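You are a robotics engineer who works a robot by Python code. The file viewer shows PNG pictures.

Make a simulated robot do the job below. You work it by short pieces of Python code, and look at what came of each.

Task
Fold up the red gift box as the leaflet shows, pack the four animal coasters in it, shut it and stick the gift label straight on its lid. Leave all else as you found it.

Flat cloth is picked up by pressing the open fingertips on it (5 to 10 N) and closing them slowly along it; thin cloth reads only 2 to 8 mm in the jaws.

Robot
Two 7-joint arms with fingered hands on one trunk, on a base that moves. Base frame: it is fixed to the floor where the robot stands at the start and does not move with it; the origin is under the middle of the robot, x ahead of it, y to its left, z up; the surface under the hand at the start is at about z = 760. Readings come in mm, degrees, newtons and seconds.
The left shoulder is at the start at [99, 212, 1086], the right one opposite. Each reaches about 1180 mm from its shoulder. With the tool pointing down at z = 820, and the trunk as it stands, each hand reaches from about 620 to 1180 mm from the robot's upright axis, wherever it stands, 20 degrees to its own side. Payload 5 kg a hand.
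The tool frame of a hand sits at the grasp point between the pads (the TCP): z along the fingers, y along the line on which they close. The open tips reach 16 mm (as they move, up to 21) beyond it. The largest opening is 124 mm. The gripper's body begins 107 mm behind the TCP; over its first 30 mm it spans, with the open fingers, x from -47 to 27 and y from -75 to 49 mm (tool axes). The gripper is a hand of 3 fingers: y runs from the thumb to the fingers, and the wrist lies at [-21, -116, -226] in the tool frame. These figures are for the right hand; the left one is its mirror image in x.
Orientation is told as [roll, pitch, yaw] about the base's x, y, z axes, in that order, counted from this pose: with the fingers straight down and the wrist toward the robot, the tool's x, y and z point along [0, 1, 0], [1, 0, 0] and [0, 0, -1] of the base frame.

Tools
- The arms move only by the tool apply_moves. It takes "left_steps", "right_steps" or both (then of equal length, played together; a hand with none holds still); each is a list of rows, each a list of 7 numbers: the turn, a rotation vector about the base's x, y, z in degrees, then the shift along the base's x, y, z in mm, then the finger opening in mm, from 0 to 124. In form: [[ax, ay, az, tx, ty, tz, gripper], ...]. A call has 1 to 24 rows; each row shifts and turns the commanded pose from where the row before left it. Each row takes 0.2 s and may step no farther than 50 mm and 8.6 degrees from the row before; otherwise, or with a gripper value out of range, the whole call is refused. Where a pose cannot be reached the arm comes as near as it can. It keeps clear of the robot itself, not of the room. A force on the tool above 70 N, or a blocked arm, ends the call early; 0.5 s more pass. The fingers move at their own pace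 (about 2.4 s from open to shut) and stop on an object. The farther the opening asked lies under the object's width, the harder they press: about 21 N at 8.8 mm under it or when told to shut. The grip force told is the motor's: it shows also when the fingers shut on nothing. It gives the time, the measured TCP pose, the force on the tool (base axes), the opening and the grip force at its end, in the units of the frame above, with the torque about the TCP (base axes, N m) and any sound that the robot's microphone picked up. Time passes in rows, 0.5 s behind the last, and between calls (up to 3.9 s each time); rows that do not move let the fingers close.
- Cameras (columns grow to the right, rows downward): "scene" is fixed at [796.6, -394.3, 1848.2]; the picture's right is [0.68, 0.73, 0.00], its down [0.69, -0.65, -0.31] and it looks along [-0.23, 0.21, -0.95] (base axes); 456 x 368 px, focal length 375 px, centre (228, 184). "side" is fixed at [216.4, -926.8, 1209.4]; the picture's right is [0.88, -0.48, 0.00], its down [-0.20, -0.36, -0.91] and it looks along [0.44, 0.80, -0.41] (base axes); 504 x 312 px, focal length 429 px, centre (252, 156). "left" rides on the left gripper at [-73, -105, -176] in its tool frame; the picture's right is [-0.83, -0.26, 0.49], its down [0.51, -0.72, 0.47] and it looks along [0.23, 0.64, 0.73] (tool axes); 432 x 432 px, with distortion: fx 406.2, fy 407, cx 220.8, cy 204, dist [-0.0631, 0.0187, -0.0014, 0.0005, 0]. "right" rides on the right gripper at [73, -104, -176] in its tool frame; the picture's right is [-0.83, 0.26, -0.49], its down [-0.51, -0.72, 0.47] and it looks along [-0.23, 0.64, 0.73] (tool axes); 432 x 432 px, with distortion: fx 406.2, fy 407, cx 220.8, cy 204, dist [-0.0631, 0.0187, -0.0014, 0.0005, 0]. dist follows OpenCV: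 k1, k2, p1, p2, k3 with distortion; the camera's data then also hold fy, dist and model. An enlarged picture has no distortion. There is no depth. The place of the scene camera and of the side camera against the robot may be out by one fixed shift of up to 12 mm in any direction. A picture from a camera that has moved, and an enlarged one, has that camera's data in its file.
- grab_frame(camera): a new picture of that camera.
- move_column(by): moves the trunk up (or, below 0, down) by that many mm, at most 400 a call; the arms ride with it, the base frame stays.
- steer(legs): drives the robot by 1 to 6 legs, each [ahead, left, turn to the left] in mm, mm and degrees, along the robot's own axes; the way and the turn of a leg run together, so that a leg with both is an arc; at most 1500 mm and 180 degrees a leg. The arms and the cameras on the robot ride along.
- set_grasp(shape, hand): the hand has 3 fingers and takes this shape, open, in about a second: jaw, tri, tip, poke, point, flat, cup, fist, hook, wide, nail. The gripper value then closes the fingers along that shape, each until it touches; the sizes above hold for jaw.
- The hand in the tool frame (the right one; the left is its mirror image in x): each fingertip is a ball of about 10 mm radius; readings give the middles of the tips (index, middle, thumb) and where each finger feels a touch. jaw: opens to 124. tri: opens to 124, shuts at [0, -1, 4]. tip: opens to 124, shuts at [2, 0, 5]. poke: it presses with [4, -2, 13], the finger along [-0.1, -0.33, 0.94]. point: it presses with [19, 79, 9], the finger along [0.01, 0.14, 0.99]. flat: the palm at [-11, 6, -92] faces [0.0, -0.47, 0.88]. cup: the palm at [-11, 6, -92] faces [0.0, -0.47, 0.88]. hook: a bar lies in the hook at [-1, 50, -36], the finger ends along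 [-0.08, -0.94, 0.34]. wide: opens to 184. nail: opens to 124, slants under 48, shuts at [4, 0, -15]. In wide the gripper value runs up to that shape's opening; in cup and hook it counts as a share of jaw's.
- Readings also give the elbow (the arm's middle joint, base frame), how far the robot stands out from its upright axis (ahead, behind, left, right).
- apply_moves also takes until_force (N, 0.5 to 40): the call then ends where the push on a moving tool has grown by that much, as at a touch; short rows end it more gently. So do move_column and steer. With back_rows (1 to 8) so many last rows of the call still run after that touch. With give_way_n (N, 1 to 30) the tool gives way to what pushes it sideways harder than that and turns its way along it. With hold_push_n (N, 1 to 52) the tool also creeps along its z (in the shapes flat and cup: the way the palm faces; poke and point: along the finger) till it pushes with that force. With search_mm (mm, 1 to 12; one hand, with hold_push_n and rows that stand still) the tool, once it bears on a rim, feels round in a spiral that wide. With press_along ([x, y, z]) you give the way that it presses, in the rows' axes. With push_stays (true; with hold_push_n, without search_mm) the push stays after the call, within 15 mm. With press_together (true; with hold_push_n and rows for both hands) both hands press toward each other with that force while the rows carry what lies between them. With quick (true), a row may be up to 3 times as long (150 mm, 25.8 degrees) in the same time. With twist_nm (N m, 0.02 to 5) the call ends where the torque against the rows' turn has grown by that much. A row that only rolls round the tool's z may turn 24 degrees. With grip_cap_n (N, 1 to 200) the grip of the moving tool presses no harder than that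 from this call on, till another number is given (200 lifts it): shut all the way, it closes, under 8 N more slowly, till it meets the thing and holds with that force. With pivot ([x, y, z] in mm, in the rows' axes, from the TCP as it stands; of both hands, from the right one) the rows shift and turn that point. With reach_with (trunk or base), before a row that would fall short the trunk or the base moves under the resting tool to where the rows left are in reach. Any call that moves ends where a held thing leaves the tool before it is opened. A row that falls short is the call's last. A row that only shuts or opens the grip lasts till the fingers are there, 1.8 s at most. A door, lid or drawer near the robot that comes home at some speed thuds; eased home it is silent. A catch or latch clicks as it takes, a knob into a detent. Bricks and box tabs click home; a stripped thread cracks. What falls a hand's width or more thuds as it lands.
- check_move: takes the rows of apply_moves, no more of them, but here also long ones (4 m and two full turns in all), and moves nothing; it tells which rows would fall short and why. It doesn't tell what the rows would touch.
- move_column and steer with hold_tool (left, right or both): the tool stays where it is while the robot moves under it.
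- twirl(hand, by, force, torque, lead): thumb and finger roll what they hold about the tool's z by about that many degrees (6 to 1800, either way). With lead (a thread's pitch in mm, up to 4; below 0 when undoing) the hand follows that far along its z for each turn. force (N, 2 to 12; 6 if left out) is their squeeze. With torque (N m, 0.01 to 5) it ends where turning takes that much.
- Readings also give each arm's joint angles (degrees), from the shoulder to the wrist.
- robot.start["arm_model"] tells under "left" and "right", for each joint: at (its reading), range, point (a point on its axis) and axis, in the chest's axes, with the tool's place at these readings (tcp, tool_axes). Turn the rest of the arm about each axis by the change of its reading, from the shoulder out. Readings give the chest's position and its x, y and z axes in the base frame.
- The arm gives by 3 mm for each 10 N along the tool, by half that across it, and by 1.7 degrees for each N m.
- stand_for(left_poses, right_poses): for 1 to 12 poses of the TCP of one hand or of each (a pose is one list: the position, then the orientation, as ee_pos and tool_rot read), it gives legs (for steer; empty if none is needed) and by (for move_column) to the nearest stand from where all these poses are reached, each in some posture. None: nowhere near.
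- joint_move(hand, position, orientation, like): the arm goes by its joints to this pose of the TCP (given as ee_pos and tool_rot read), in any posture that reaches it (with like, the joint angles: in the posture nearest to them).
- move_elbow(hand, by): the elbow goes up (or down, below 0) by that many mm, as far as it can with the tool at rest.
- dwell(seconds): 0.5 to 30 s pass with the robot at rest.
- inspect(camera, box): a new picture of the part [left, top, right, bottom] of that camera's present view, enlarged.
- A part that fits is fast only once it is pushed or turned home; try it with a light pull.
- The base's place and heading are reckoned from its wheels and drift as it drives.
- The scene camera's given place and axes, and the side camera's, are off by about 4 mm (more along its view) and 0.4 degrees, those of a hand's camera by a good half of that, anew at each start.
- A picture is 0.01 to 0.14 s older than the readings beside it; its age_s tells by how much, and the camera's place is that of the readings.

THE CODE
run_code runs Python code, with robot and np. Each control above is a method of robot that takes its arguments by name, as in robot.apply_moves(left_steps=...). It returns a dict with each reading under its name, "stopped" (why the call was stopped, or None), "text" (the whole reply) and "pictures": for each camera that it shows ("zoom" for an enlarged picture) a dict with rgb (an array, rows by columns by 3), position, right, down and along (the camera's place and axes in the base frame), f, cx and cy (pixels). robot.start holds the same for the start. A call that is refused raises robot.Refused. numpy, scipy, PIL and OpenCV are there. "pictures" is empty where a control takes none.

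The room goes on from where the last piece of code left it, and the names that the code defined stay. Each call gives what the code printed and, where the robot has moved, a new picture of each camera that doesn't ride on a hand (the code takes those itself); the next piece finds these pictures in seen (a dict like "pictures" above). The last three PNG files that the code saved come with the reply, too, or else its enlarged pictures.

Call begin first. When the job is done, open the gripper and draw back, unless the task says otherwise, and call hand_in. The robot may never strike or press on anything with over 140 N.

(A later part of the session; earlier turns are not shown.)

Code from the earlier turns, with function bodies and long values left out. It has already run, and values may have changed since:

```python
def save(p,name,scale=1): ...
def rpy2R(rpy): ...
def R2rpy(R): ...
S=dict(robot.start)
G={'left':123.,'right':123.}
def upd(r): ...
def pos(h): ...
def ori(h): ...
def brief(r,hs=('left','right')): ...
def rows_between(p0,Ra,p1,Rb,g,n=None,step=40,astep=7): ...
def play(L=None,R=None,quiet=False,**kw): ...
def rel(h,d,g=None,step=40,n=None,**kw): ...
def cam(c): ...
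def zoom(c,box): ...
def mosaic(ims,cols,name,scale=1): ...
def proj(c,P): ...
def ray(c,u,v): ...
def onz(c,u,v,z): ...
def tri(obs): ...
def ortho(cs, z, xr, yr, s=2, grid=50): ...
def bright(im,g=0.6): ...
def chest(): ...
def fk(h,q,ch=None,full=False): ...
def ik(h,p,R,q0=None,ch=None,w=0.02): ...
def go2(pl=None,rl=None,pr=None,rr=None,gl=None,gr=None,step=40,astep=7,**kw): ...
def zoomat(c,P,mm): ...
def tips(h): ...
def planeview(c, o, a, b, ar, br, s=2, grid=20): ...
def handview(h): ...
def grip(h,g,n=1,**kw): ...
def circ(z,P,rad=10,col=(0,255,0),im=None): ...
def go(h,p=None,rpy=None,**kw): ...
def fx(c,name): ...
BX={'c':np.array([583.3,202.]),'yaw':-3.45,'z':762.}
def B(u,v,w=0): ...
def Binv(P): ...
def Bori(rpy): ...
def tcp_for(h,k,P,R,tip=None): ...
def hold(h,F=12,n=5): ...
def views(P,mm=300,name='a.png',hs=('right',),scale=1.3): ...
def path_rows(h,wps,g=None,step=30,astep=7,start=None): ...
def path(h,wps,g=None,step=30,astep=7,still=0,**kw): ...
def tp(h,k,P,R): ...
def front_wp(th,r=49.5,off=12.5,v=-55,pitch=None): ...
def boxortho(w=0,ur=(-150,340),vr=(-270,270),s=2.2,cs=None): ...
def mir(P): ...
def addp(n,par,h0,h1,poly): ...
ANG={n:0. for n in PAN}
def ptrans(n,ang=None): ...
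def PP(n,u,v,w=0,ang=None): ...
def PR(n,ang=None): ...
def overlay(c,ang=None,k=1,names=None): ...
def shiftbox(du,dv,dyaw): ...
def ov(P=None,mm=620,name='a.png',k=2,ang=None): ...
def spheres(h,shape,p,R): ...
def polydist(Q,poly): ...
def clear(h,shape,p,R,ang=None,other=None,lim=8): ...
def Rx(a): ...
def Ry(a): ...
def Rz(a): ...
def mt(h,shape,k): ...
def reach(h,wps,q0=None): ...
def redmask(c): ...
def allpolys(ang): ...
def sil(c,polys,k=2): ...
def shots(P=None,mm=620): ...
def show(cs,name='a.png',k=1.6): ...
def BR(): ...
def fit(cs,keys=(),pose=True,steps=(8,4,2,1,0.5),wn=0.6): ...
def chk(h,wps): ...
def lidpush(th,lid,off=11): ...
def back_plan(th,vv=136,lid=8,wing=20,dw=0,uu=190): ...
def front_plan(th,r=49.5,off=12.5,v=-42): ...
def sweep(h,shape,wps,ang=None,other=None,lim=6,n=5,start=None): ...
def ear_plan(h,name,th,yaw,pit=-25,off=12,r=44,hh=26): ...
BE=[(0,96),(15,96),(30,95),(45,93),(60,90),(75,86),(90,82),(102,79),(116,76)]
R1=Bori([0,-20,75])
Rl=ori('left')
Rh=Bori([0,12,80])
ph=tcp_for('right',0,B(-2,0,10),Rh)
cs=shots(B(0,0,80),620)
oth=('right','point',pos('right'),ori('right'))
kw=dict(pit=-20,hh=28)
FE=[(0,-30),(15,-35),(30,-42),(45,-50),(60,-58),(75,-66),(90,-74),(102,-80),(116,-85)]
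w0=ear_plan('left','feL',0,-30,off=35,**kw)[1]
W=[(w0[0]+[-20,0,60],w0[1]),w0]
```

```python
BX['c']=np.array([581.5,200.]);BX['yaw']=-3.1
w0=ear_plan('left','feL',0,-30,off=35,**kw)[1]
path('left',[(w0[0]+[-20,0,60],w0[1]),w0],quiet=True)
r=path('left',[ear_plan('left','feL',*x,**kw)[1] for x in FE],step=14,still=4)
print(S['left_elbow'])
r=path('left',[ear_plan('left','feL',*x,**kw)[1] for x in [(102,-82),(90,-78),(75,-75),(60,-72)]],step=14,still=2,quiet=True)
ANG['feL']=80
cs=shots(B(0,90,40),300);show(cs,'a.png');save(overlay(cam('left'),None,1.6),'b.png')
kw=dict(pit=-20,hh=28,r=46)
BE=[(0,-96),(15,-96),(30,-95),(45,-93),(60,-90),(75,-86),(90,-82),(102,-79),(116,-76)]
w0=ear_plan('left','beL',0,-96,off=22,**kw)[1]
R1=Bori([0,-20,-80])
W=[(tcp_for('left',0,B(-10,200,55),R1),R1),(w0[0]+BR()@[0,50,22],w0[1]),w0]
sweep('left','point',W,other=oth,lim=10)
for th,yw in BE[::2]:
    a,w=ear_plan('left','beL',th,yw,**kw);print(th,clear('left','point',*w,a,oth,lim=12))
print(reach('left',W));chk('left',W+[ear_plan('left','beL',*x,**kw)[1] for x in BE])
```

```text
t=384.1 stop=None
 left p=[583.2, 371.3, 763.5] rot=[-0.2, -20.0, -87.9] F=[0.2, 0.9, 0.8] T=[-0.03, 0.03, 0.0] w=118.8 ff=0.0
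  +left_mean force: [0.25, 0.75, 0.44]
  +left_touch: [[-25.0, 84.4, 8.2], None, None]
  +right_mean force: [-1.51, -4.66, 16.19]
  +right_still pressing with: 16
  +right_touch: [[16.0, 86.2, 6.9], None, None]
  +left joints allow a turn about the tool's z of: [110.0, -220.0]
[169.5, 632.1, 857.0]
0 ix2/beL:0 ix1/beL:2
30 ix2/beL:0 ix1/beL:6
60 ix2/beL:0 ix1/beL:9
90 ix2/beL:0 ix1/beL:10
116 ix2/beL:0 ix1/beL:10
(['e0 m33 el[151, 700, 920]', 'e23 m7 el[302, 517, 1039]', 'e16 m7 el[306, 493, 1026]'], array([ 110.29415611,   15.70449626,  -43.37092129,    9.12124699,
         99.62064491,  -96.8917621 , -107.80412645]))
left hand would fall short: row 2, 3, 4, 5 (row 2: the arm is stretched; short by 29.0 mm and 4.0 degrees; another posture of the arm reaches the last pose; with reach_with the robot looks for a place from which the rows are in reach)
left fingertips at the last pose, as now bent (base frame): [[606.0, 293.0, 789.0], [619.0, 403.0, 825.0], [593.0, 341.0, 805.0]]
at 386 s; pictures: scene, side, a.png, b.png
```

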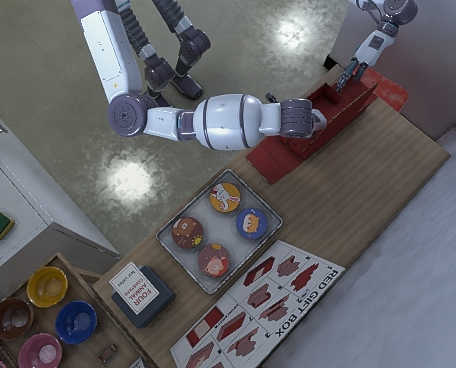

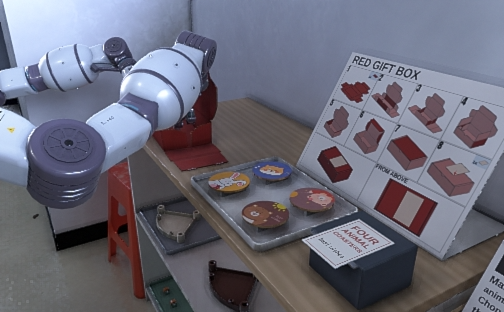

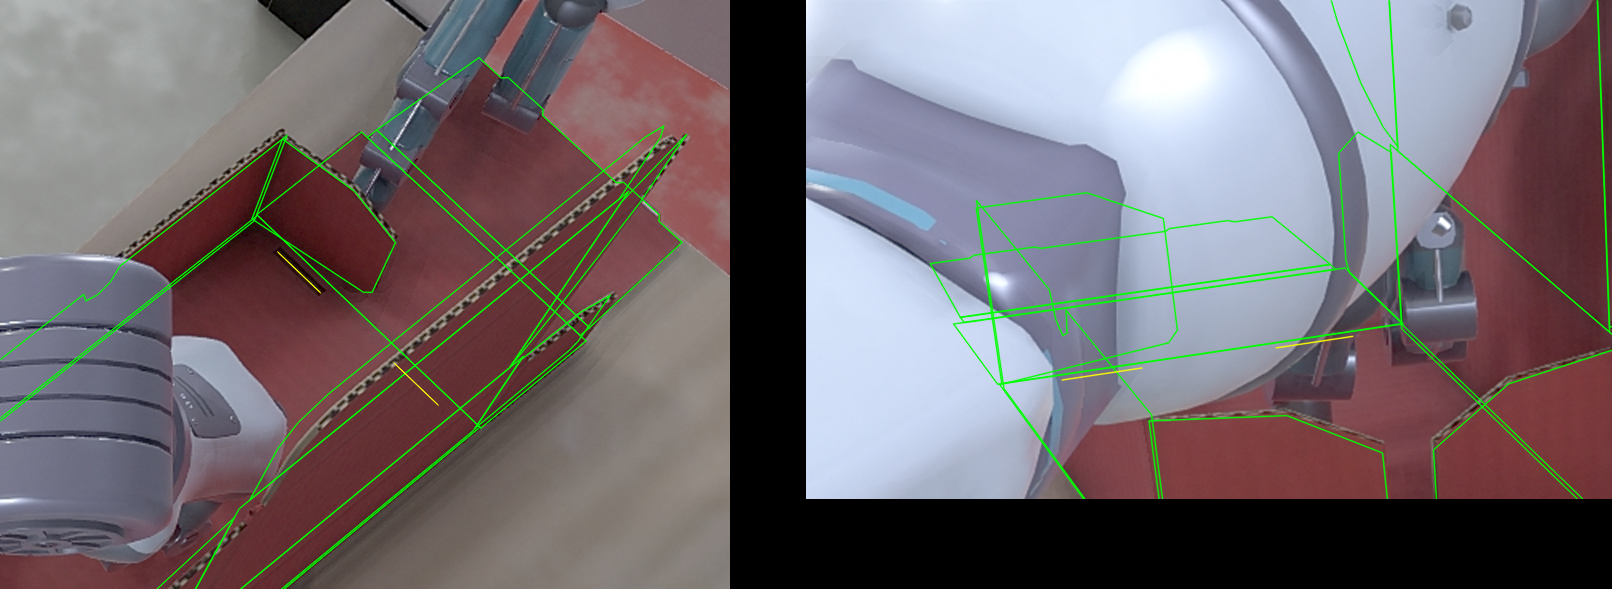

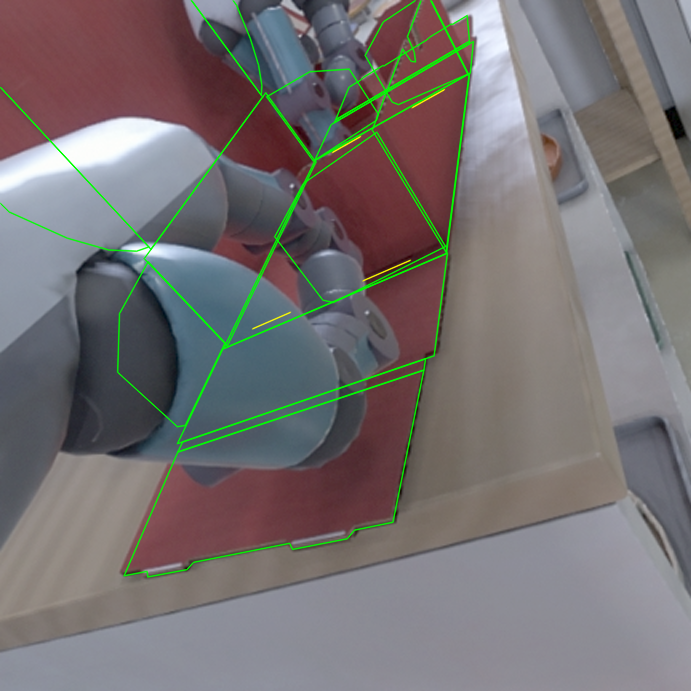

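```python
R1=Bori([0,-20,-70])
path('left',[(tcp_for('left',0,B(-60,220,90),R1),R1)],quiet=True)
rel('right',[0,0,14],n=3,quiet=True)
cs=shots(B(0,0,80),620);show(cs,'a.png');print(Binv(tips('right')[0]),S['right_tool_rot'])
Rh=Bori([0,12,93])
W=[tp('right',0,B(-25,0,14),Bori([0,12,86])),tp('right',0,B(-50,0,13),Rh)]
sweep('right','point',W+[tp('right',0,B(-55,0,13),Rh)],lim=8)
chk('right',W+[tp('right',0,B(-118,0,13),Rh)])
```

```text
[-1.14869287  0.2098546   9.50829763] [0.2, 11.6, 77.0]
  seg 0 0.2 ix2/base:2 ix2/table:4
  seg 0 0.4 ix2/base:2 ix2/table:5
  seg 0 0.6 ix2/base:3 ix2/table:6
  seg 0 0.8 ix2/base:4 ix2/table:7
  seg 0 1.0 ix2/base:5 ix2/table:8
  seg 1 0.2 ix2/base:5 ix2/table:7
  seg 1 0.4 ix2/base:5 ix2/table:7
  seg 1 0.6 ix2/base:5 ix2/table:7
  seg 1 0.8 ix2/base:4 ix2/table:7
  seg 1 1.0 ix2/base:4 th2/front:5 ix2/table:7 ix2/front:7 ix1/front:8
  seg 2 0.2 ix2/base:4 th2/front:4 ix2/front:6 ix2/table:7 ix1/front:7
  seg 2 0.4 th2/front:3 ix2/base:4 ix2/front:5 ix1/front:6 ix2/table:7
  seg 2 0.6 th2/front:2 ix2/front:4 ix2/base:4 ix1/front:5 ix2/table:7 th1/front:8
  seg 2 0.8 th2/front:1 ix2/front:3 ix1/front:4 ix2/base:4 th1/front:7 ix2/table:7 ix0/front:8
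  seg 2 1.0 th2/front:0 ix2/front:2 ix1/front:3 ix2/base:4 th1/front:6 ix2/table:7 ix0/front:7
every row is in reach
right fingertips at the last pose, as now bent (base frame): [[464.0, 206.0, 777.0], [497.0, 136.0, 863.0], [460.0, 173.0, 817.0]]
at 388 s; pictures: scene, side, a.png
```

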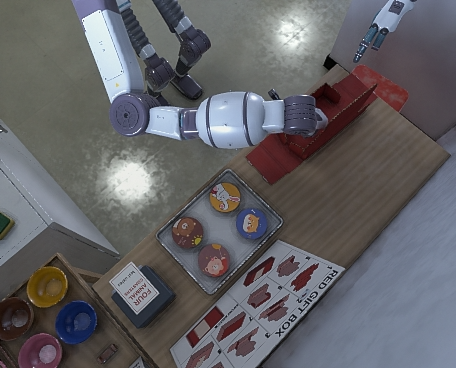

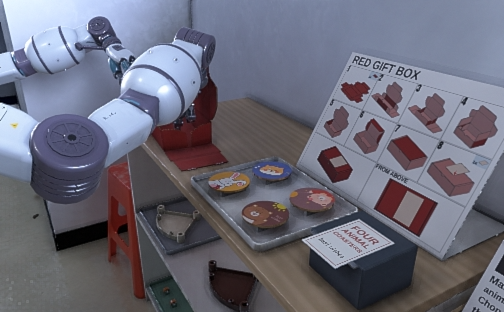

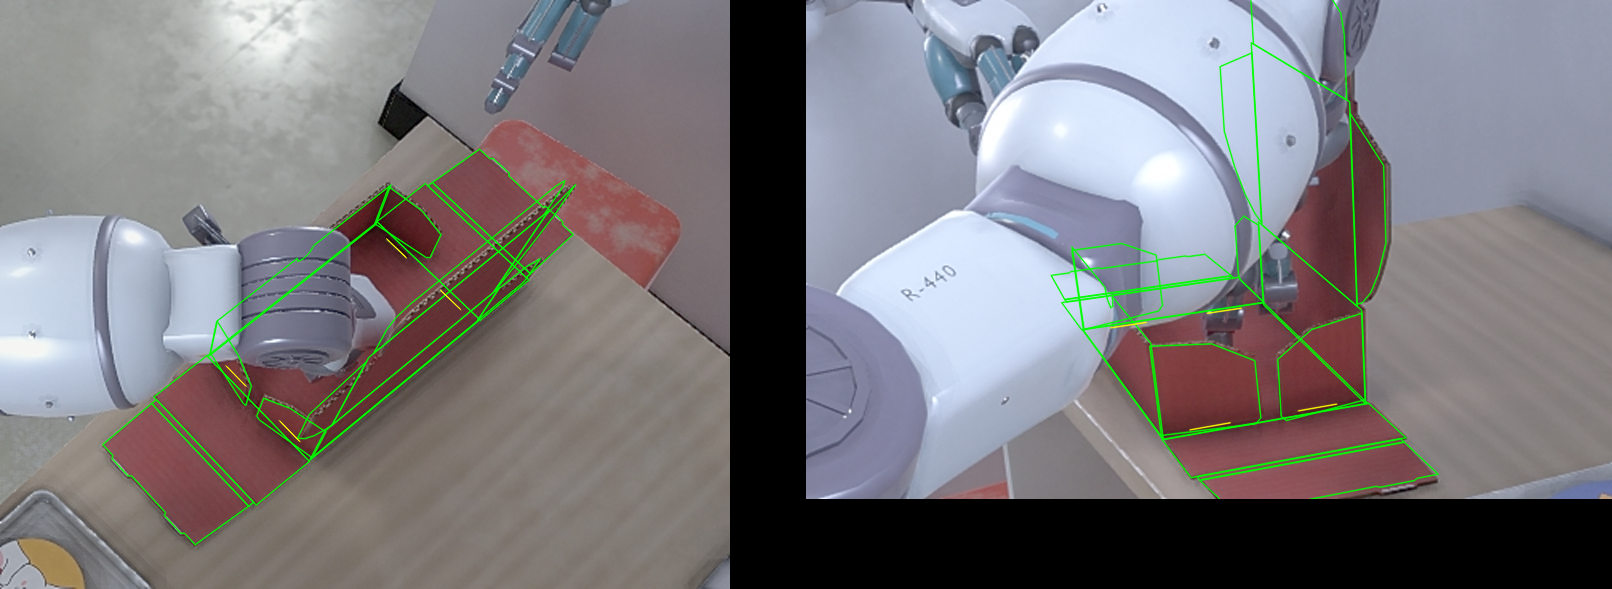

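```python
Rh=BR()@Ry(10)@rpy2R([0,12,90])
W=[tp('right',0,B(-25,12,15),BR()@Ry(4)@rpy2R([0,12,85])),tp('right',0,B(-48,25,14),Rh)]
sweep('right','point',W,lim=4)
path('right',W,step=10,quiet=True);print(Binv(tips('right')[0]))
r=rel('right',[-68,0,0],n=14)
r=rel('right',[12,0,4],n=2);print(tips('right')[0])
BX['c']=np.array([521.,200.]);BX['yaw']=0
cs=shots(B(0,0,80),620);fit(cs,[],wn=0.3);show(cs,'a.png')
```

```text
seg 0 0.2 ix2/base:2
  seg 0 0.4 ix2/base:3
  seg 0 0.6 ix2/base:4
  seg 1 0.8 wrist/tuck:1
  seg 1 1.0 wrist/tuck:-3 wrist/lid:3
[-48.06285358  24.85294112  15.30925873]
t=393.0 stop=None
 right p=[485.3, 149.0, 790.7] rot=[10.2, 12.2, 89.1] F=[0.2, 0.3, -0.5] T=[-0.02, 0.03, 0.01] w=119.0 ff=0.0
  +right joints allow a turn about the tool's z of: [200.0, -140.0]
t=393.7 stop=None
 right p=[497.6, 148.5, 793.9] rot=[10.3, 12.0, 89.1] F=[-0.5, 0.2, 0.0] T=[-0.02, -0.01, 0.01] w=0.0 ff=0.1
  +right joints allow a turn about the tool's z of: [210.0, -130.0]
[480.11608571 225.09302702 780.63195744]
fit [527. 203.] 1.6 {} 13808
at 394 s; pictures: scene, side, a.png
```

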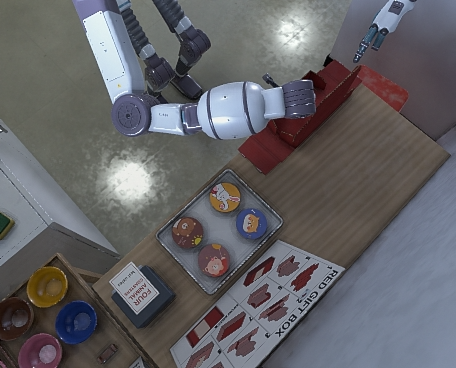

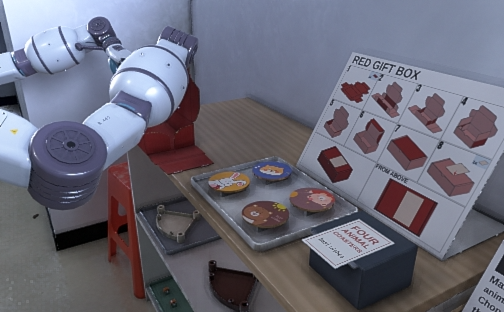

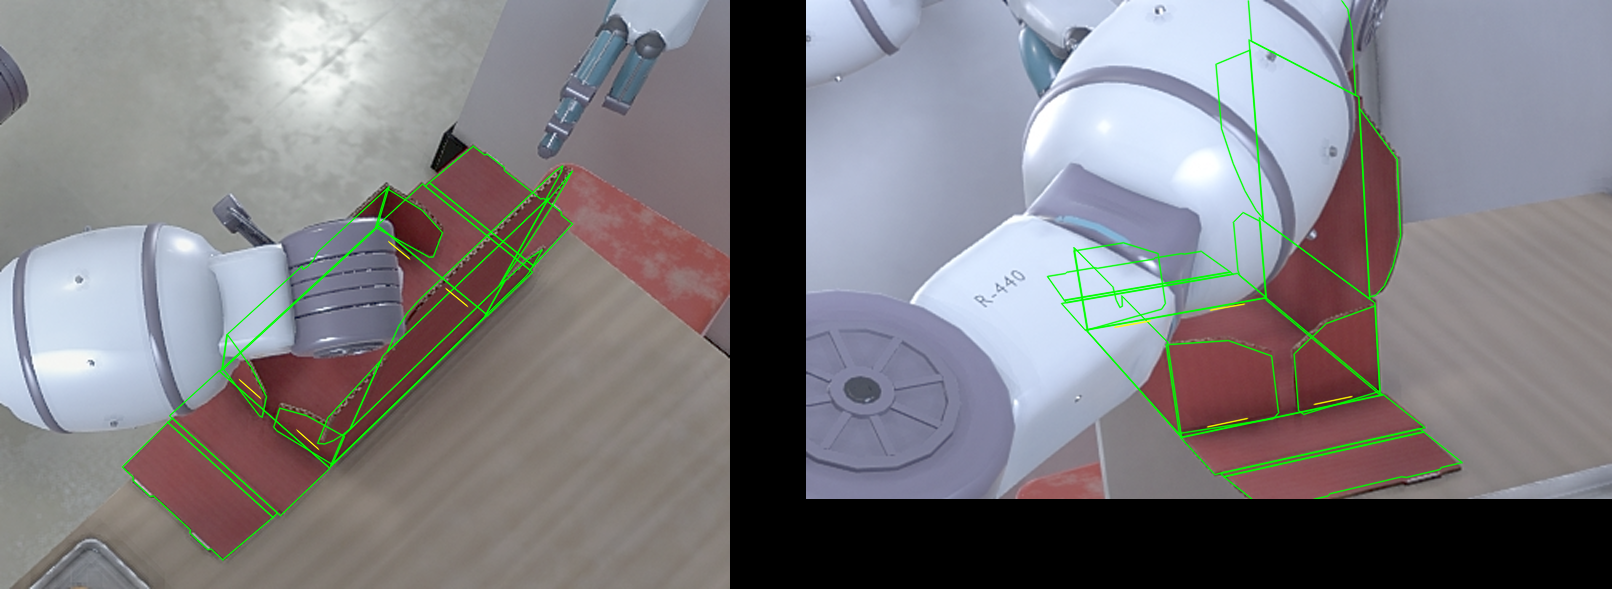

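```python
BX['c']=np.array([526.,202.]);BX['yaw']=1.5
Rh=Bori([0,12,78])
W=[tp('right',0,B(-25,12,20),Bori([0,12,80])),tp('right',0,B(0,-2,20),Rh)]
sweep('right','point',W,lim=6);path('right',W,step=10,quiet=True)
r=rel('right',[0,0,-18],n=9,until_force=4,quiet=True)
r=hold('right',16,8);print(Binv(tips('right')[0]))
oth=('right','point',pos('right'),ori('right'))
BE=[(0,-94),(15,-94),(30,-93),(45,-92),(60,-90),(75,-86),(90,-82),(102,-79),(116,-76)]
w0=ear_plan('left','beL',0,-94,off=22,**kw)[1]
W=[(w0[0]+BR()@[-20,70,40],Bori([0,-20,-85])),(w0[0]+BR()@[0,45,15],w0[1]),w0]
sweep('left','point',W,other=oth,lim=10)
print(reach('left',W));chk('left',W+[ear_plan('left','beL',*x,**kw)[1] for x in BE])
cs=shots(B(0,0,80),620);show(cs,'a.png');save(overlay(cam('left'),None,1.6),'b.png')
```

```text
t=399.2 stop=None
 right p=[530.0, 123.5, 784.9] rot=[0.1, 9.7, 79.6] F=[0.5, -4.3, 16.4] T=[1.22, 0.02, 0.01] w=118.8 ff=0.1
  +left_mean force: [-0.1, 0.15, -0.04]
  +right_mean force: [0.01, -2.55, 12.29]
  +right_still pressing with: 16
  +right_touch: [[15.8, 85.3, 8.4], None, None]
  +right joints allow a turn about the tool's z of: [190.0, -150.0]
[-0.43447306 -0.62550075  8.26798132]
(['e0 m30 el[168, 693, 938]', 'e0 m23 el[217, 644, 955]', 'e0 m26 el[218, 630, 938]'], array([ 95.75363336,  33.84484225, -47.89383412,  49.88370854,
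       113.05217443, -88.14424552, -86.17744956]))
every row is in reach
left fingertips at the last pose, as now bent (base frame): [[543.0, 297.0, 790.0], [547.0, 408.0, 826.0], [526.0, 344.0, 806.0]]
at 399 s; pictures: scene, side, a.png, b.png
```

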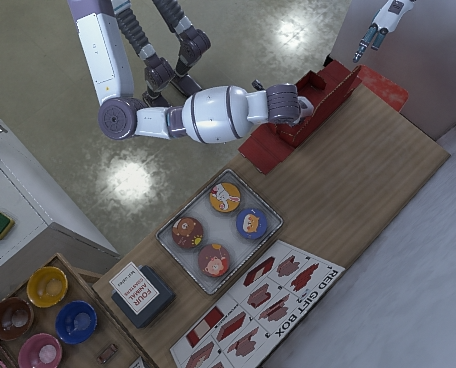

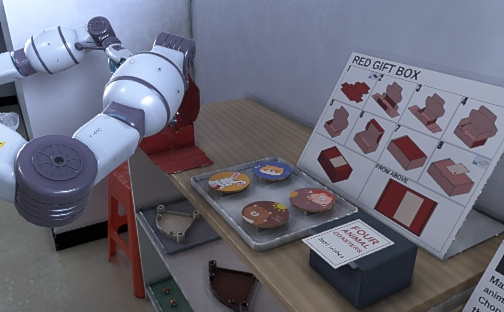

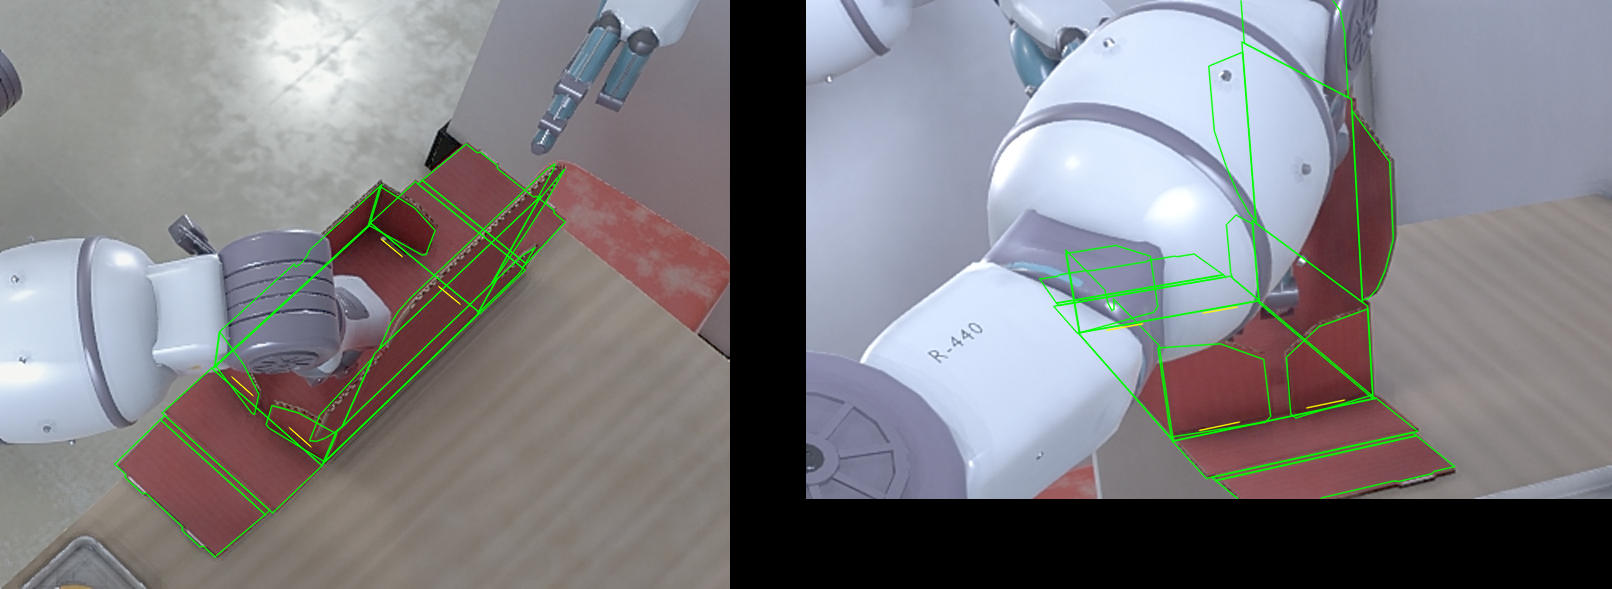

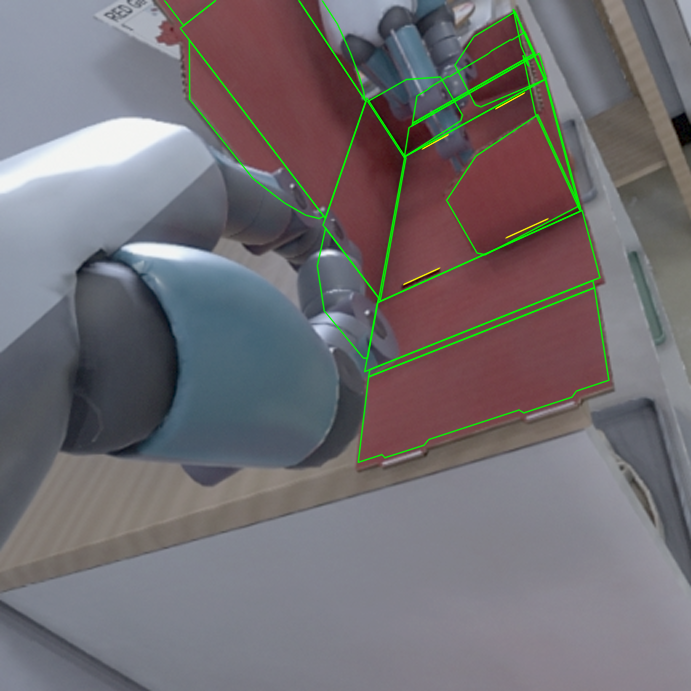

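```python
BX['c']=np.array([526.,204.])
w0=ear_plan('left','beL',0,-94,off=22,**kw)[1]
W=[(w0[0]+BR()@[-20,70,40],Bori([0,-20,-85])),(w0[0]+BR()@[0,45,15],w0[1]),w0]
path('left',W,step=20,quiet=True)
r=path('left',[ear_plan('left','beL',*x,**kw)[1] for x in BE],step=14,still=4)
R1=Bori([0,-20,-75])
r=path('left',[ear_plan('left','beL',*x,**kw)[1] for x in [(102,-77),(90,-77),(75,-77)]]+[(tcp_for('left',0,B(15,150,40),R1),R1),(tcp_for('left',0,B(30,230,100),R1),R1)],step=14,still=2)
ANG['beL']=80
cs=shots(B(0,90,40),300);show(cs,'a.png');save(overlay(cam('left'),None,1.6),'b.png')
```

```text
t=405.2 stop=None
 left p=[543.6, 374.0, 761.4] rot=[0.3, -19.9, -74.4] F=[-1.5, 1.1, 0.4] T=[-0.01, -0.04, -0.05] w=0.1 ff=0.0
  +left_mean force: [-0.26, 0.27, -0.06]
  +left_touch: [[-14.1, 86.6, 6.7], None, None]
  +right_mean force: [-0.13, -5.86, 15.6]
  +right_still pressing with: 16
  +right_touch: [[16.3, 86.9, 7.2], None, None]
  +left joints allow a turn about the tool's z of: [130.0, -140.0]
t=408.6 stop=None
 left p=[545.7, 511.3, 836.1] rot=[-0.3, -20.1, -73.4] F=[-0.1, 0.5, -0.3] T=[-0.02, -0.02, -0.01] w=119.2 ff=0.0
  +left_mean force: [-0.18, 0.14, 0.13]
  +right_mean force: [-0.13, -6.62, 15.27]
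  +right_still pressing with: 16
  +right_touch: [[15.6, 86.2, 6.7], None, None]
  +left joints allow a turn about the tool's z of: [120.0, -210.0]
at 409 s; pictures: scene, side, a.png, b.png
```

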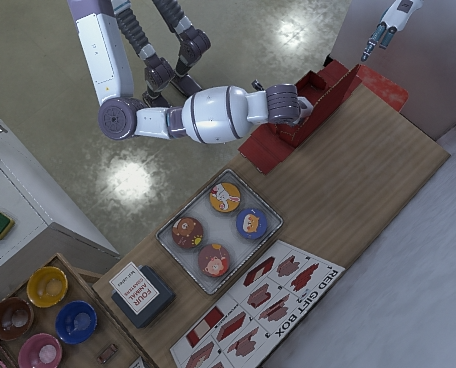

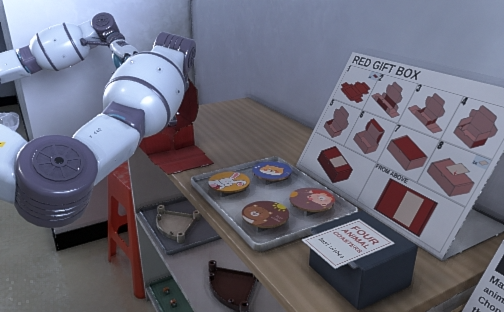

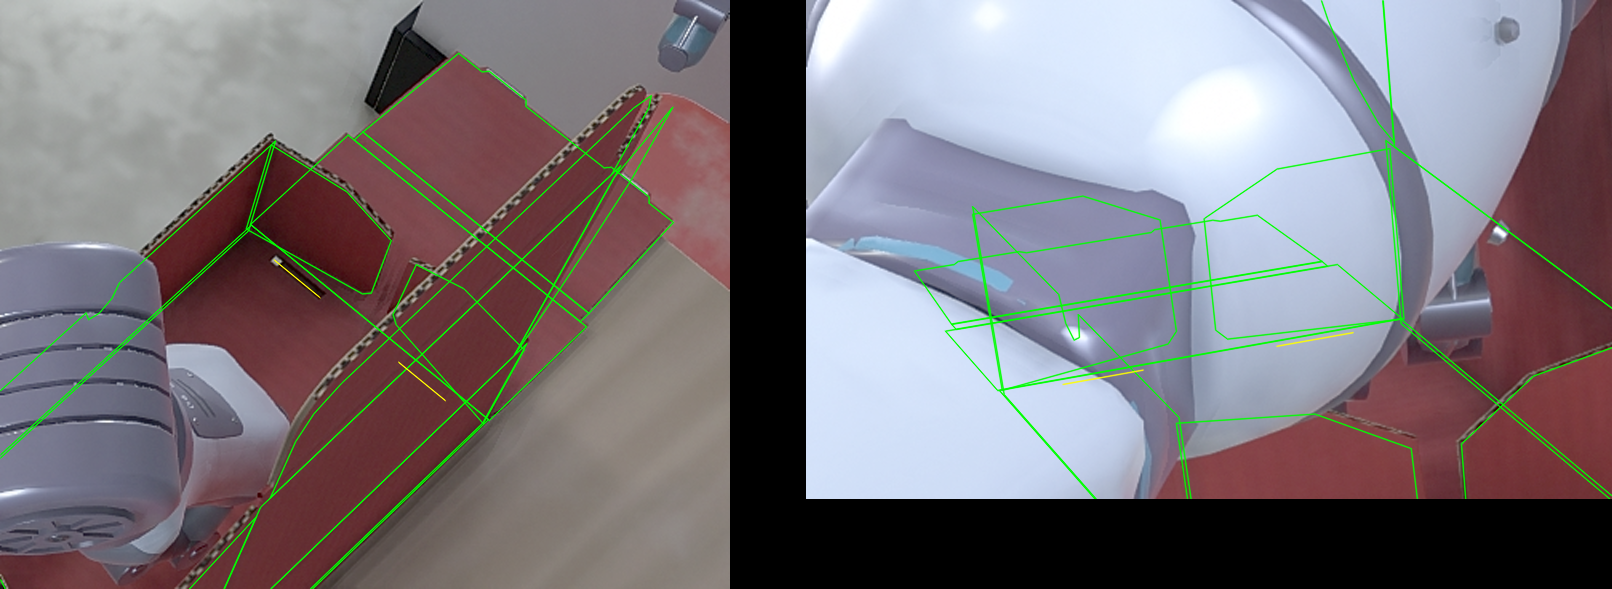

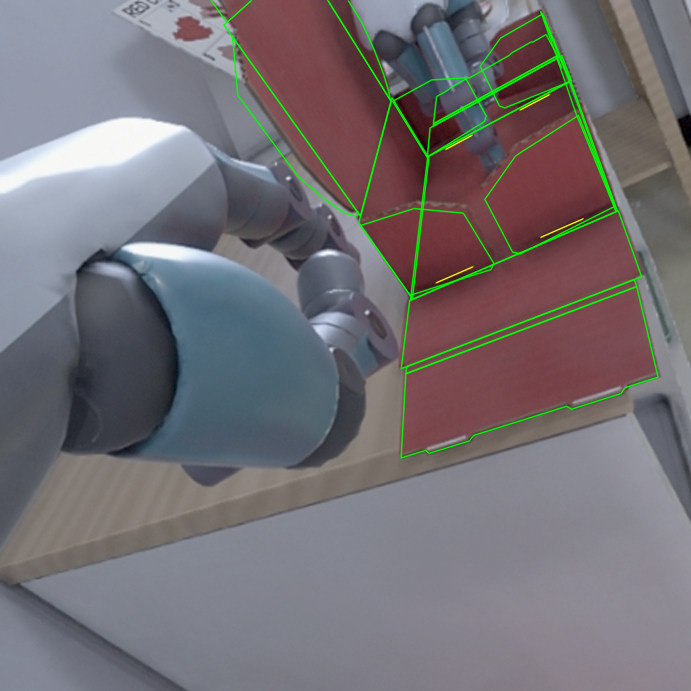

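```python
fit(cs[:1],['back','lid'],pose=False,steps=(1,.5))
ANG.update(back=90.5,lid=2)
Rl=Bori([0,-45,-40])
def lidpush(th,lid,off=11,v=75):
    a=dict(ANG);a['back']=th;a['lid']=lid
    return a,(tcp_for('left',0,PP('lid',235,v,off,a),Rl,mt('left','point',0)),Rl)
W=[(tcp_for('left',0,B(-30,200,150),Bori([0,-35,-55])),Bori([0,-35,-55])),lidpush(90.5,2,40)[1]]
sweep('left','point',W,other=oth,lim=12);a,w=lidpush(85,-4.5);print(clear('left','point',*w,a,oth,lim=20))
path('left',W,quiet=True)
r=path('left',[lidpush(90.5,2,11)[1],lidpush(88,-1)[1],lidpush(85,-4.5)[1]],step=8,still=3,quiet=True)
r=path('left',[lidpush(88,-1)[1],lidpush(91,2,30)[1]],step=8,still=1,quiet=True)
path('left',[(tcp_for('left',0,B(-120,230,130),Bori([0,-35,-20])),Bori([0,-35,-20]))],quiet=True)
ANG.update(back=87,lid=-2)
cs=shots(B(20,0,110),560);fit(cs[:1],['back','lid'],pose=False,steps=(1,.5));show(cs,'a.png');save(overlay(cam('left'),None,1.6),'b.png')
```

```text
fit [526. 204.] 1.5 {'back': 89.5, 'lid': 1.3} 19715
ix2/lid:2 ix2/wingL:14 md0/wingL:15 md1/wingL:16 ix1/lid:16 ix2/tuck:16 ix1/wingL:17 ix1/tuck:19
fit [526. 204.] 1.5 {'back': 88.4, 'lid': 1.8} 10392
at 417 s; pictures: scene, side, a.png, b.png
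```

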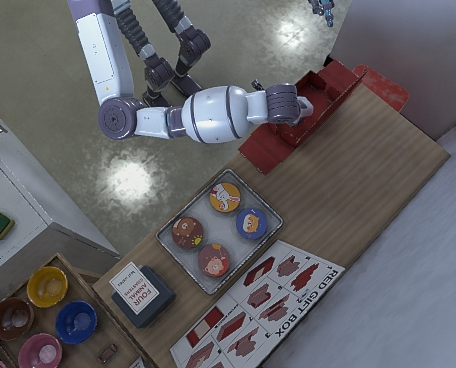

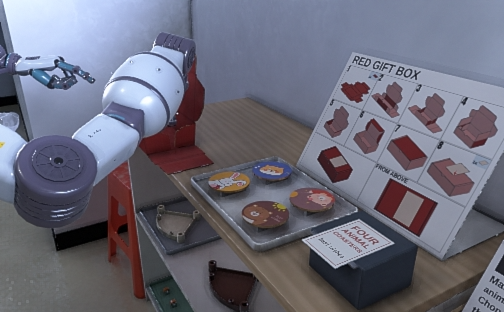

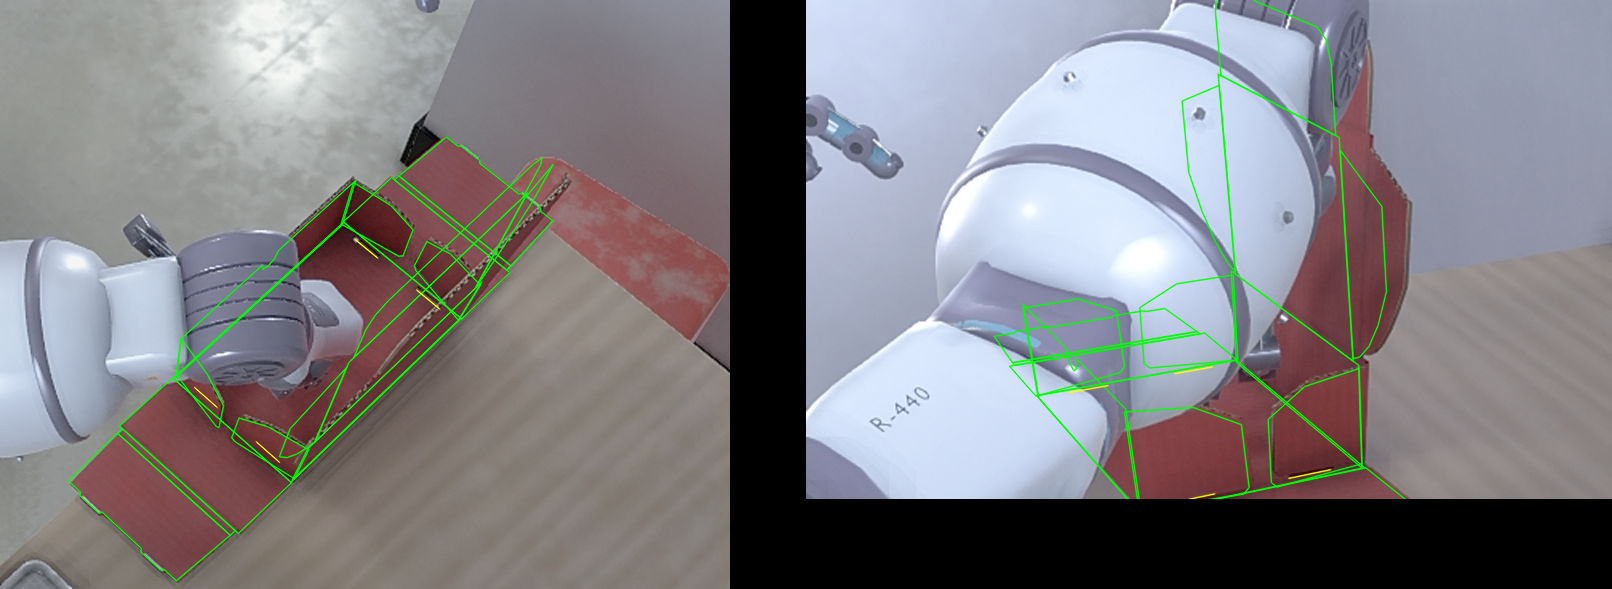

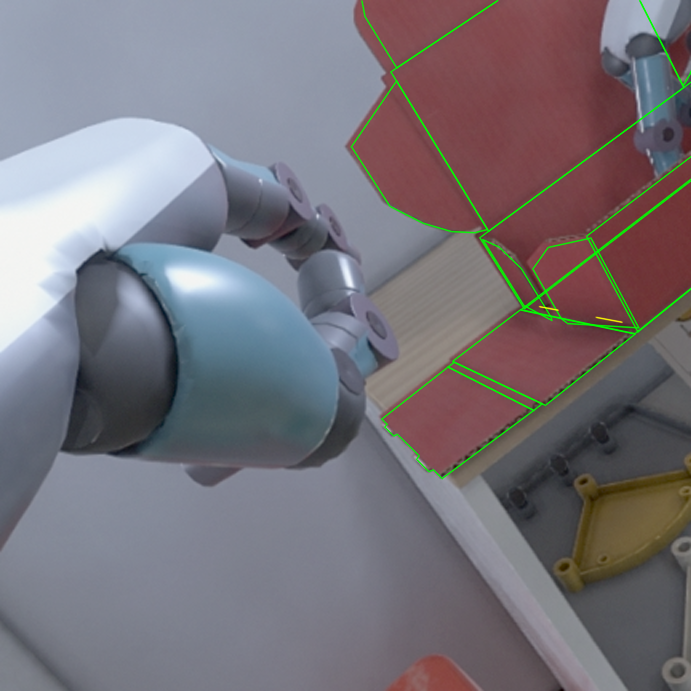

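```python
ANG.update(back=85.5,lid=-0.5)
upd(robot.set_grasp(shape='nail',hand='left'));G['left']=60;grip('left',60,3,quiet=True)
def side_plan(h,c1,phi,uu=-46,r=44,off=13,pit=-42,roll=0,yaw=0):
    s='L' if h=='left' else 'R';sg=1 if s=='L' else -1
    a=dict(ANG);a['out'+s]=c1;a['top'+s]=phi*0.52;a['in'+s]=phi*0.48
    for e in ('fe','be'): a[e+s]=max(a[e+s],min(90,c1))
    R=BR()@Rx(sg*roll)@rpy2R([0,pit,yaw*sg])
    return a,(tcp_for(h,2,PP('in'+s,uu,sg*(177.3+r),-off,a),R,mt(h,'nail60',2)),R)
SP=[(0,0,-58,0),(5,4,-58,0),(11,9,-56,3),(18,14,-48,6),(28,19,-46,10),(40,20,-46,15),(52,21,-46,20),(64,22,-46,20),(76,23,-46,18),(86,28,-46,14),(90,45,-46,8),(91,62,-46,4),(91,78,-46,0),(91,92,-46,0)]
for c1,ph,uu,ro in SP:
    a,w=side_plan('left',c1,ph,uu,roll=ro);print(c1,ph,clear('left','nail60',*w,a,oth,lim=12))
w0=side_plan('left',0,0,-58,off=18)[1]
W0=[(w0[0]+BR()@[-50,0,20],w0[1]),(w0[0]+BR()@[-30,0,0],w0[1]),w0]
sweep('left','nail60',W0,other=oth)
chk('left',W0+[side_plan('left',c1,ph,uu,roll=ro)[1] for c1,ph,uu,ro in SP]);print(reach('left',W0))
```

```text
0 0 th2/inL:0 th2/table:6 th1/inL:8
5 4 th2/inL:0 th2/table:6 th1/inL:8
11 9 th2/inL:0 th1/inL:6
18 14 th1/inL:0 th2/inL:0
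28 19 th1/inL:-2 th2/inL:0
40 20 th1/inL:-1 th2/inL:0
52 21 th1/inL:-1 th2/inL:0
64 22 th1/inL:-1 th2/inL:0
76 23 th1/inL:-1 th2/inL:0
86 28 th1/inL:-1 th2/inL:-1
90 45 th1/inL:-1 th2/inL:-1
91 62 th1/inL:-1 th2/inL:-1
91 78 th1/inL:-1 th2/inL:-1
91 92 th1/inL:-1 th2/inL:-1 th1/front:2 th2/front:2
  seg 2 0.8 th2/inL:6
  seg 2 1.0 th2/inL:5 th2/table:6
every row is in reach
left fingertips at the last pose, as now bent (base frame): [[534.0, 262.0, 892.0], [470.0, 275.0, 906.0], [483.0, 261.0, 843.0]]
(['e0 m11 el[-144, 654, 719]', 'e0 m15 el[-133, 653, 719]', 'e0 m18 el[-105, 653, 721]'], array([ 36.88481736,  35.37396096, -15.82364013, 125.01357241,
       -12.0446983 , -47.25535714,  46.21338216]))
at 420 s; pictures: scene, side
```

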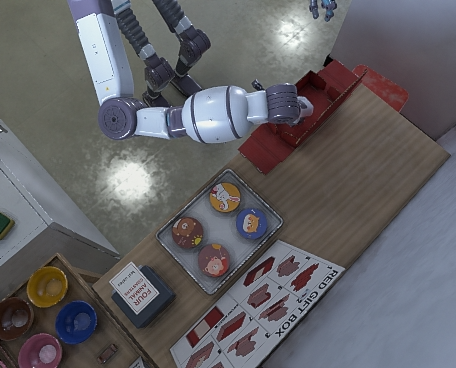

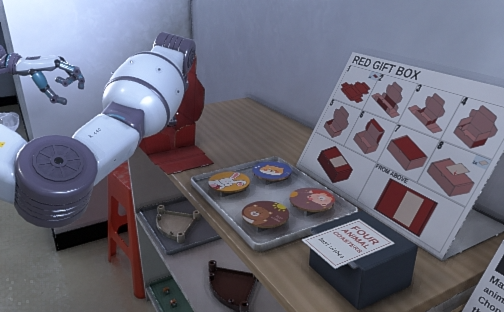

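```python
SP=[(0,0,-58,0),(5,4,-58,0),(11,9,-56,3),(18,14,-52,6),(28,19,-51,10),(40,20,-51,15),(52,21,-51,20),(64,22,-51,20),(76,23,-51,18),(86,28,-51,14),(90,45,-51,8),(91,62,-51,4),(91,78,-51,0),(91,90,-51,0)]
path('left',W0[:2],step=25,quiet=True);path('left',W0[2:],step=10)
save(overlay(cam('left'),None,1.6),'c.png')
r=path('left',[side_plan('left',c1,ph,uu,roll=ro)[1] for c1,ph,uu,ro in SP[:7]],step=12,still=3)
ANG.update(side_plan('left',52,21)[0])
cs=shots(B(0,130,60),350);show(cs,'a.png');save(overlay(cam('left'),None,1.6),'b.png')
```

```text
t=424.3 stop=None
 left p=[498.6, 424.2, 768.1] rot=[0.0, -41.9, 1.7] F=[0.1, -0.8, 0.0] T=[0.01, -0.01, -0.02] w=59.7 ff=0.0
  +right_still pressing with: 16
  +right_touch: [[16.1, 85.3, 7.3], None, None]
  +left joints allow a turn about the tool's z of: [290.0, -150.0]
t=428.2 stop=None
 left p=[502.6, 370.1, 879.6] rot=[26.5, -38.8, -16.0] F=[-0.2, 0.9, -0.5] T=[0.01, -0.02, -0.02] w=60.3 ff=0.0
  +left_mean force: [-0.49, 0.6, -0.6]
  +left_touch: [None, None, [-8.3, -36.8, -11.1]]
  +right_mean force: [-0.3, -3.94, 16.69]
  +right_still pressing with: 16
  +right_touch: [[16.8, 85.4, 8.2], None, None]
  +left joints allow a turn about the tool's z of: [280.0, -140.0]
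at 428 s; pictures: scene, side, c.png, a.png, b.png
```

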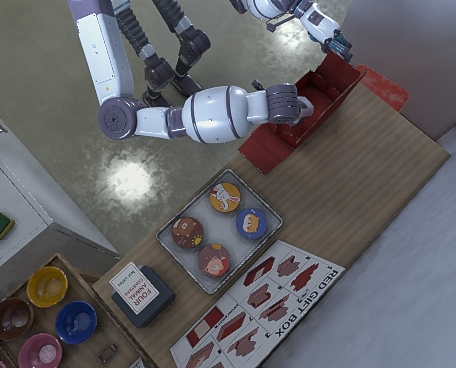

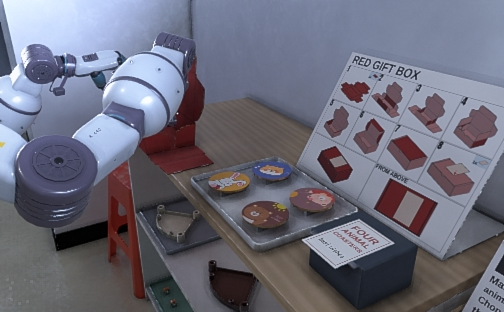

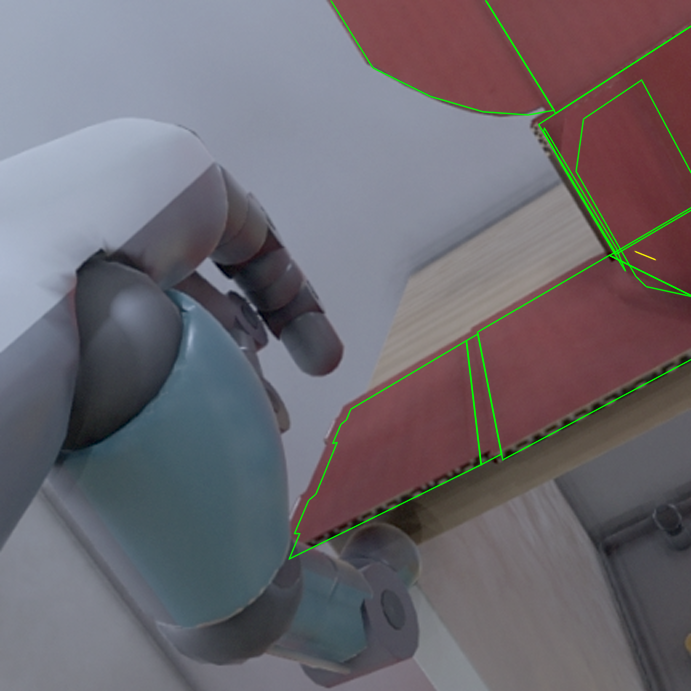

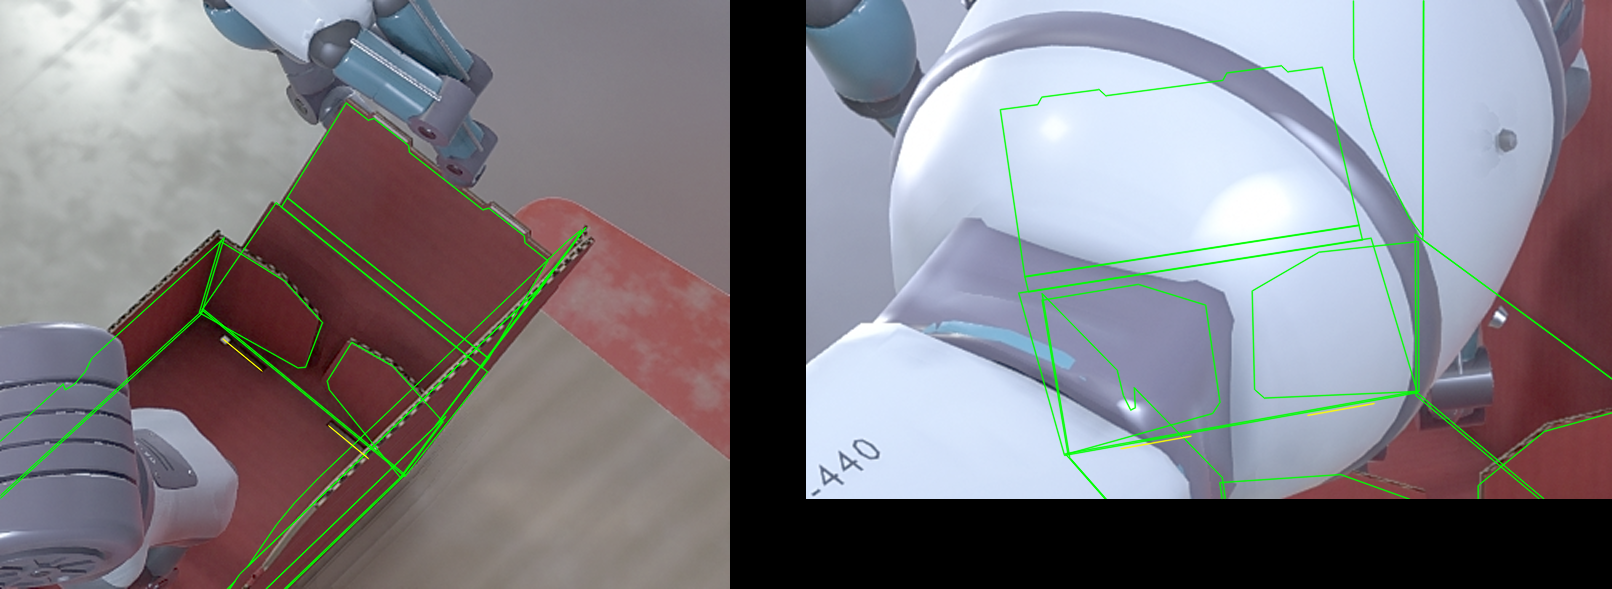

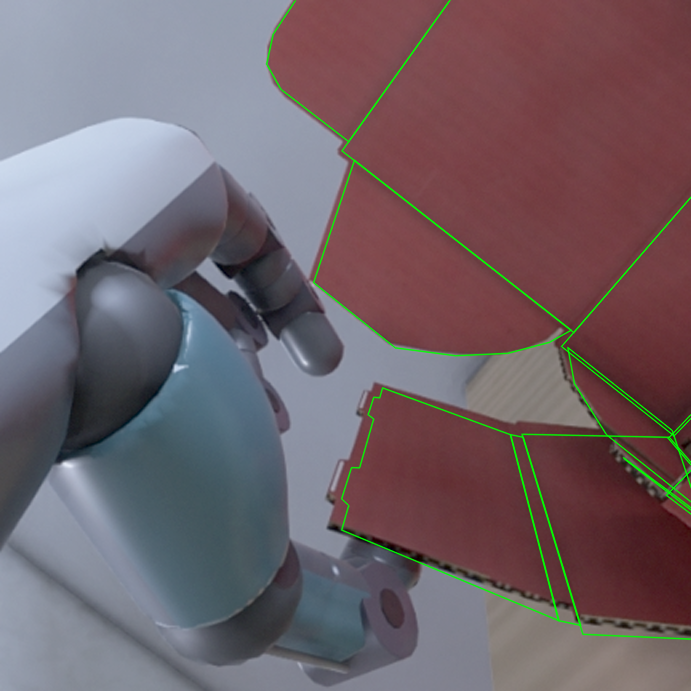

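```python
r=path('left',[side_plan('left',c1,ph,uu,roll=ro)[1] for c1,ph,uu,ro in SP[7:11]],step=12,still=3)
ANG.update(side_plan('left',90,45)[0])
cs=shots(B(0,100,60),350);show(cs,'a.png');save(overlay(cam('left'),None,1.6),'b.png')
```

```text
t=431.0 stop=None
 left p=[507.8, 284.6, 891.9] rot=[10.8, -41.7, -6.0] F=[-0.7, 2.3, 0.9] T=[0.06, 0.09, -0.1] w=59.8 ff=0.0
  +left_mean force: [-0.05, 1.94, 0.92]
  +left_touch: [None, None, [-7.1, -48.3, 0.6]]
  +right_mean force: [-0.34, -3.82, 16.41]
  +right_still pressing with: 16
  +right_touch: [[16.6, 85.9, 7.4], None, None]
  +left joints allow a turn about the tool's z of: [300.0, -120.0]
at 431 s; pictures: scene, side, a.png, b.png
```

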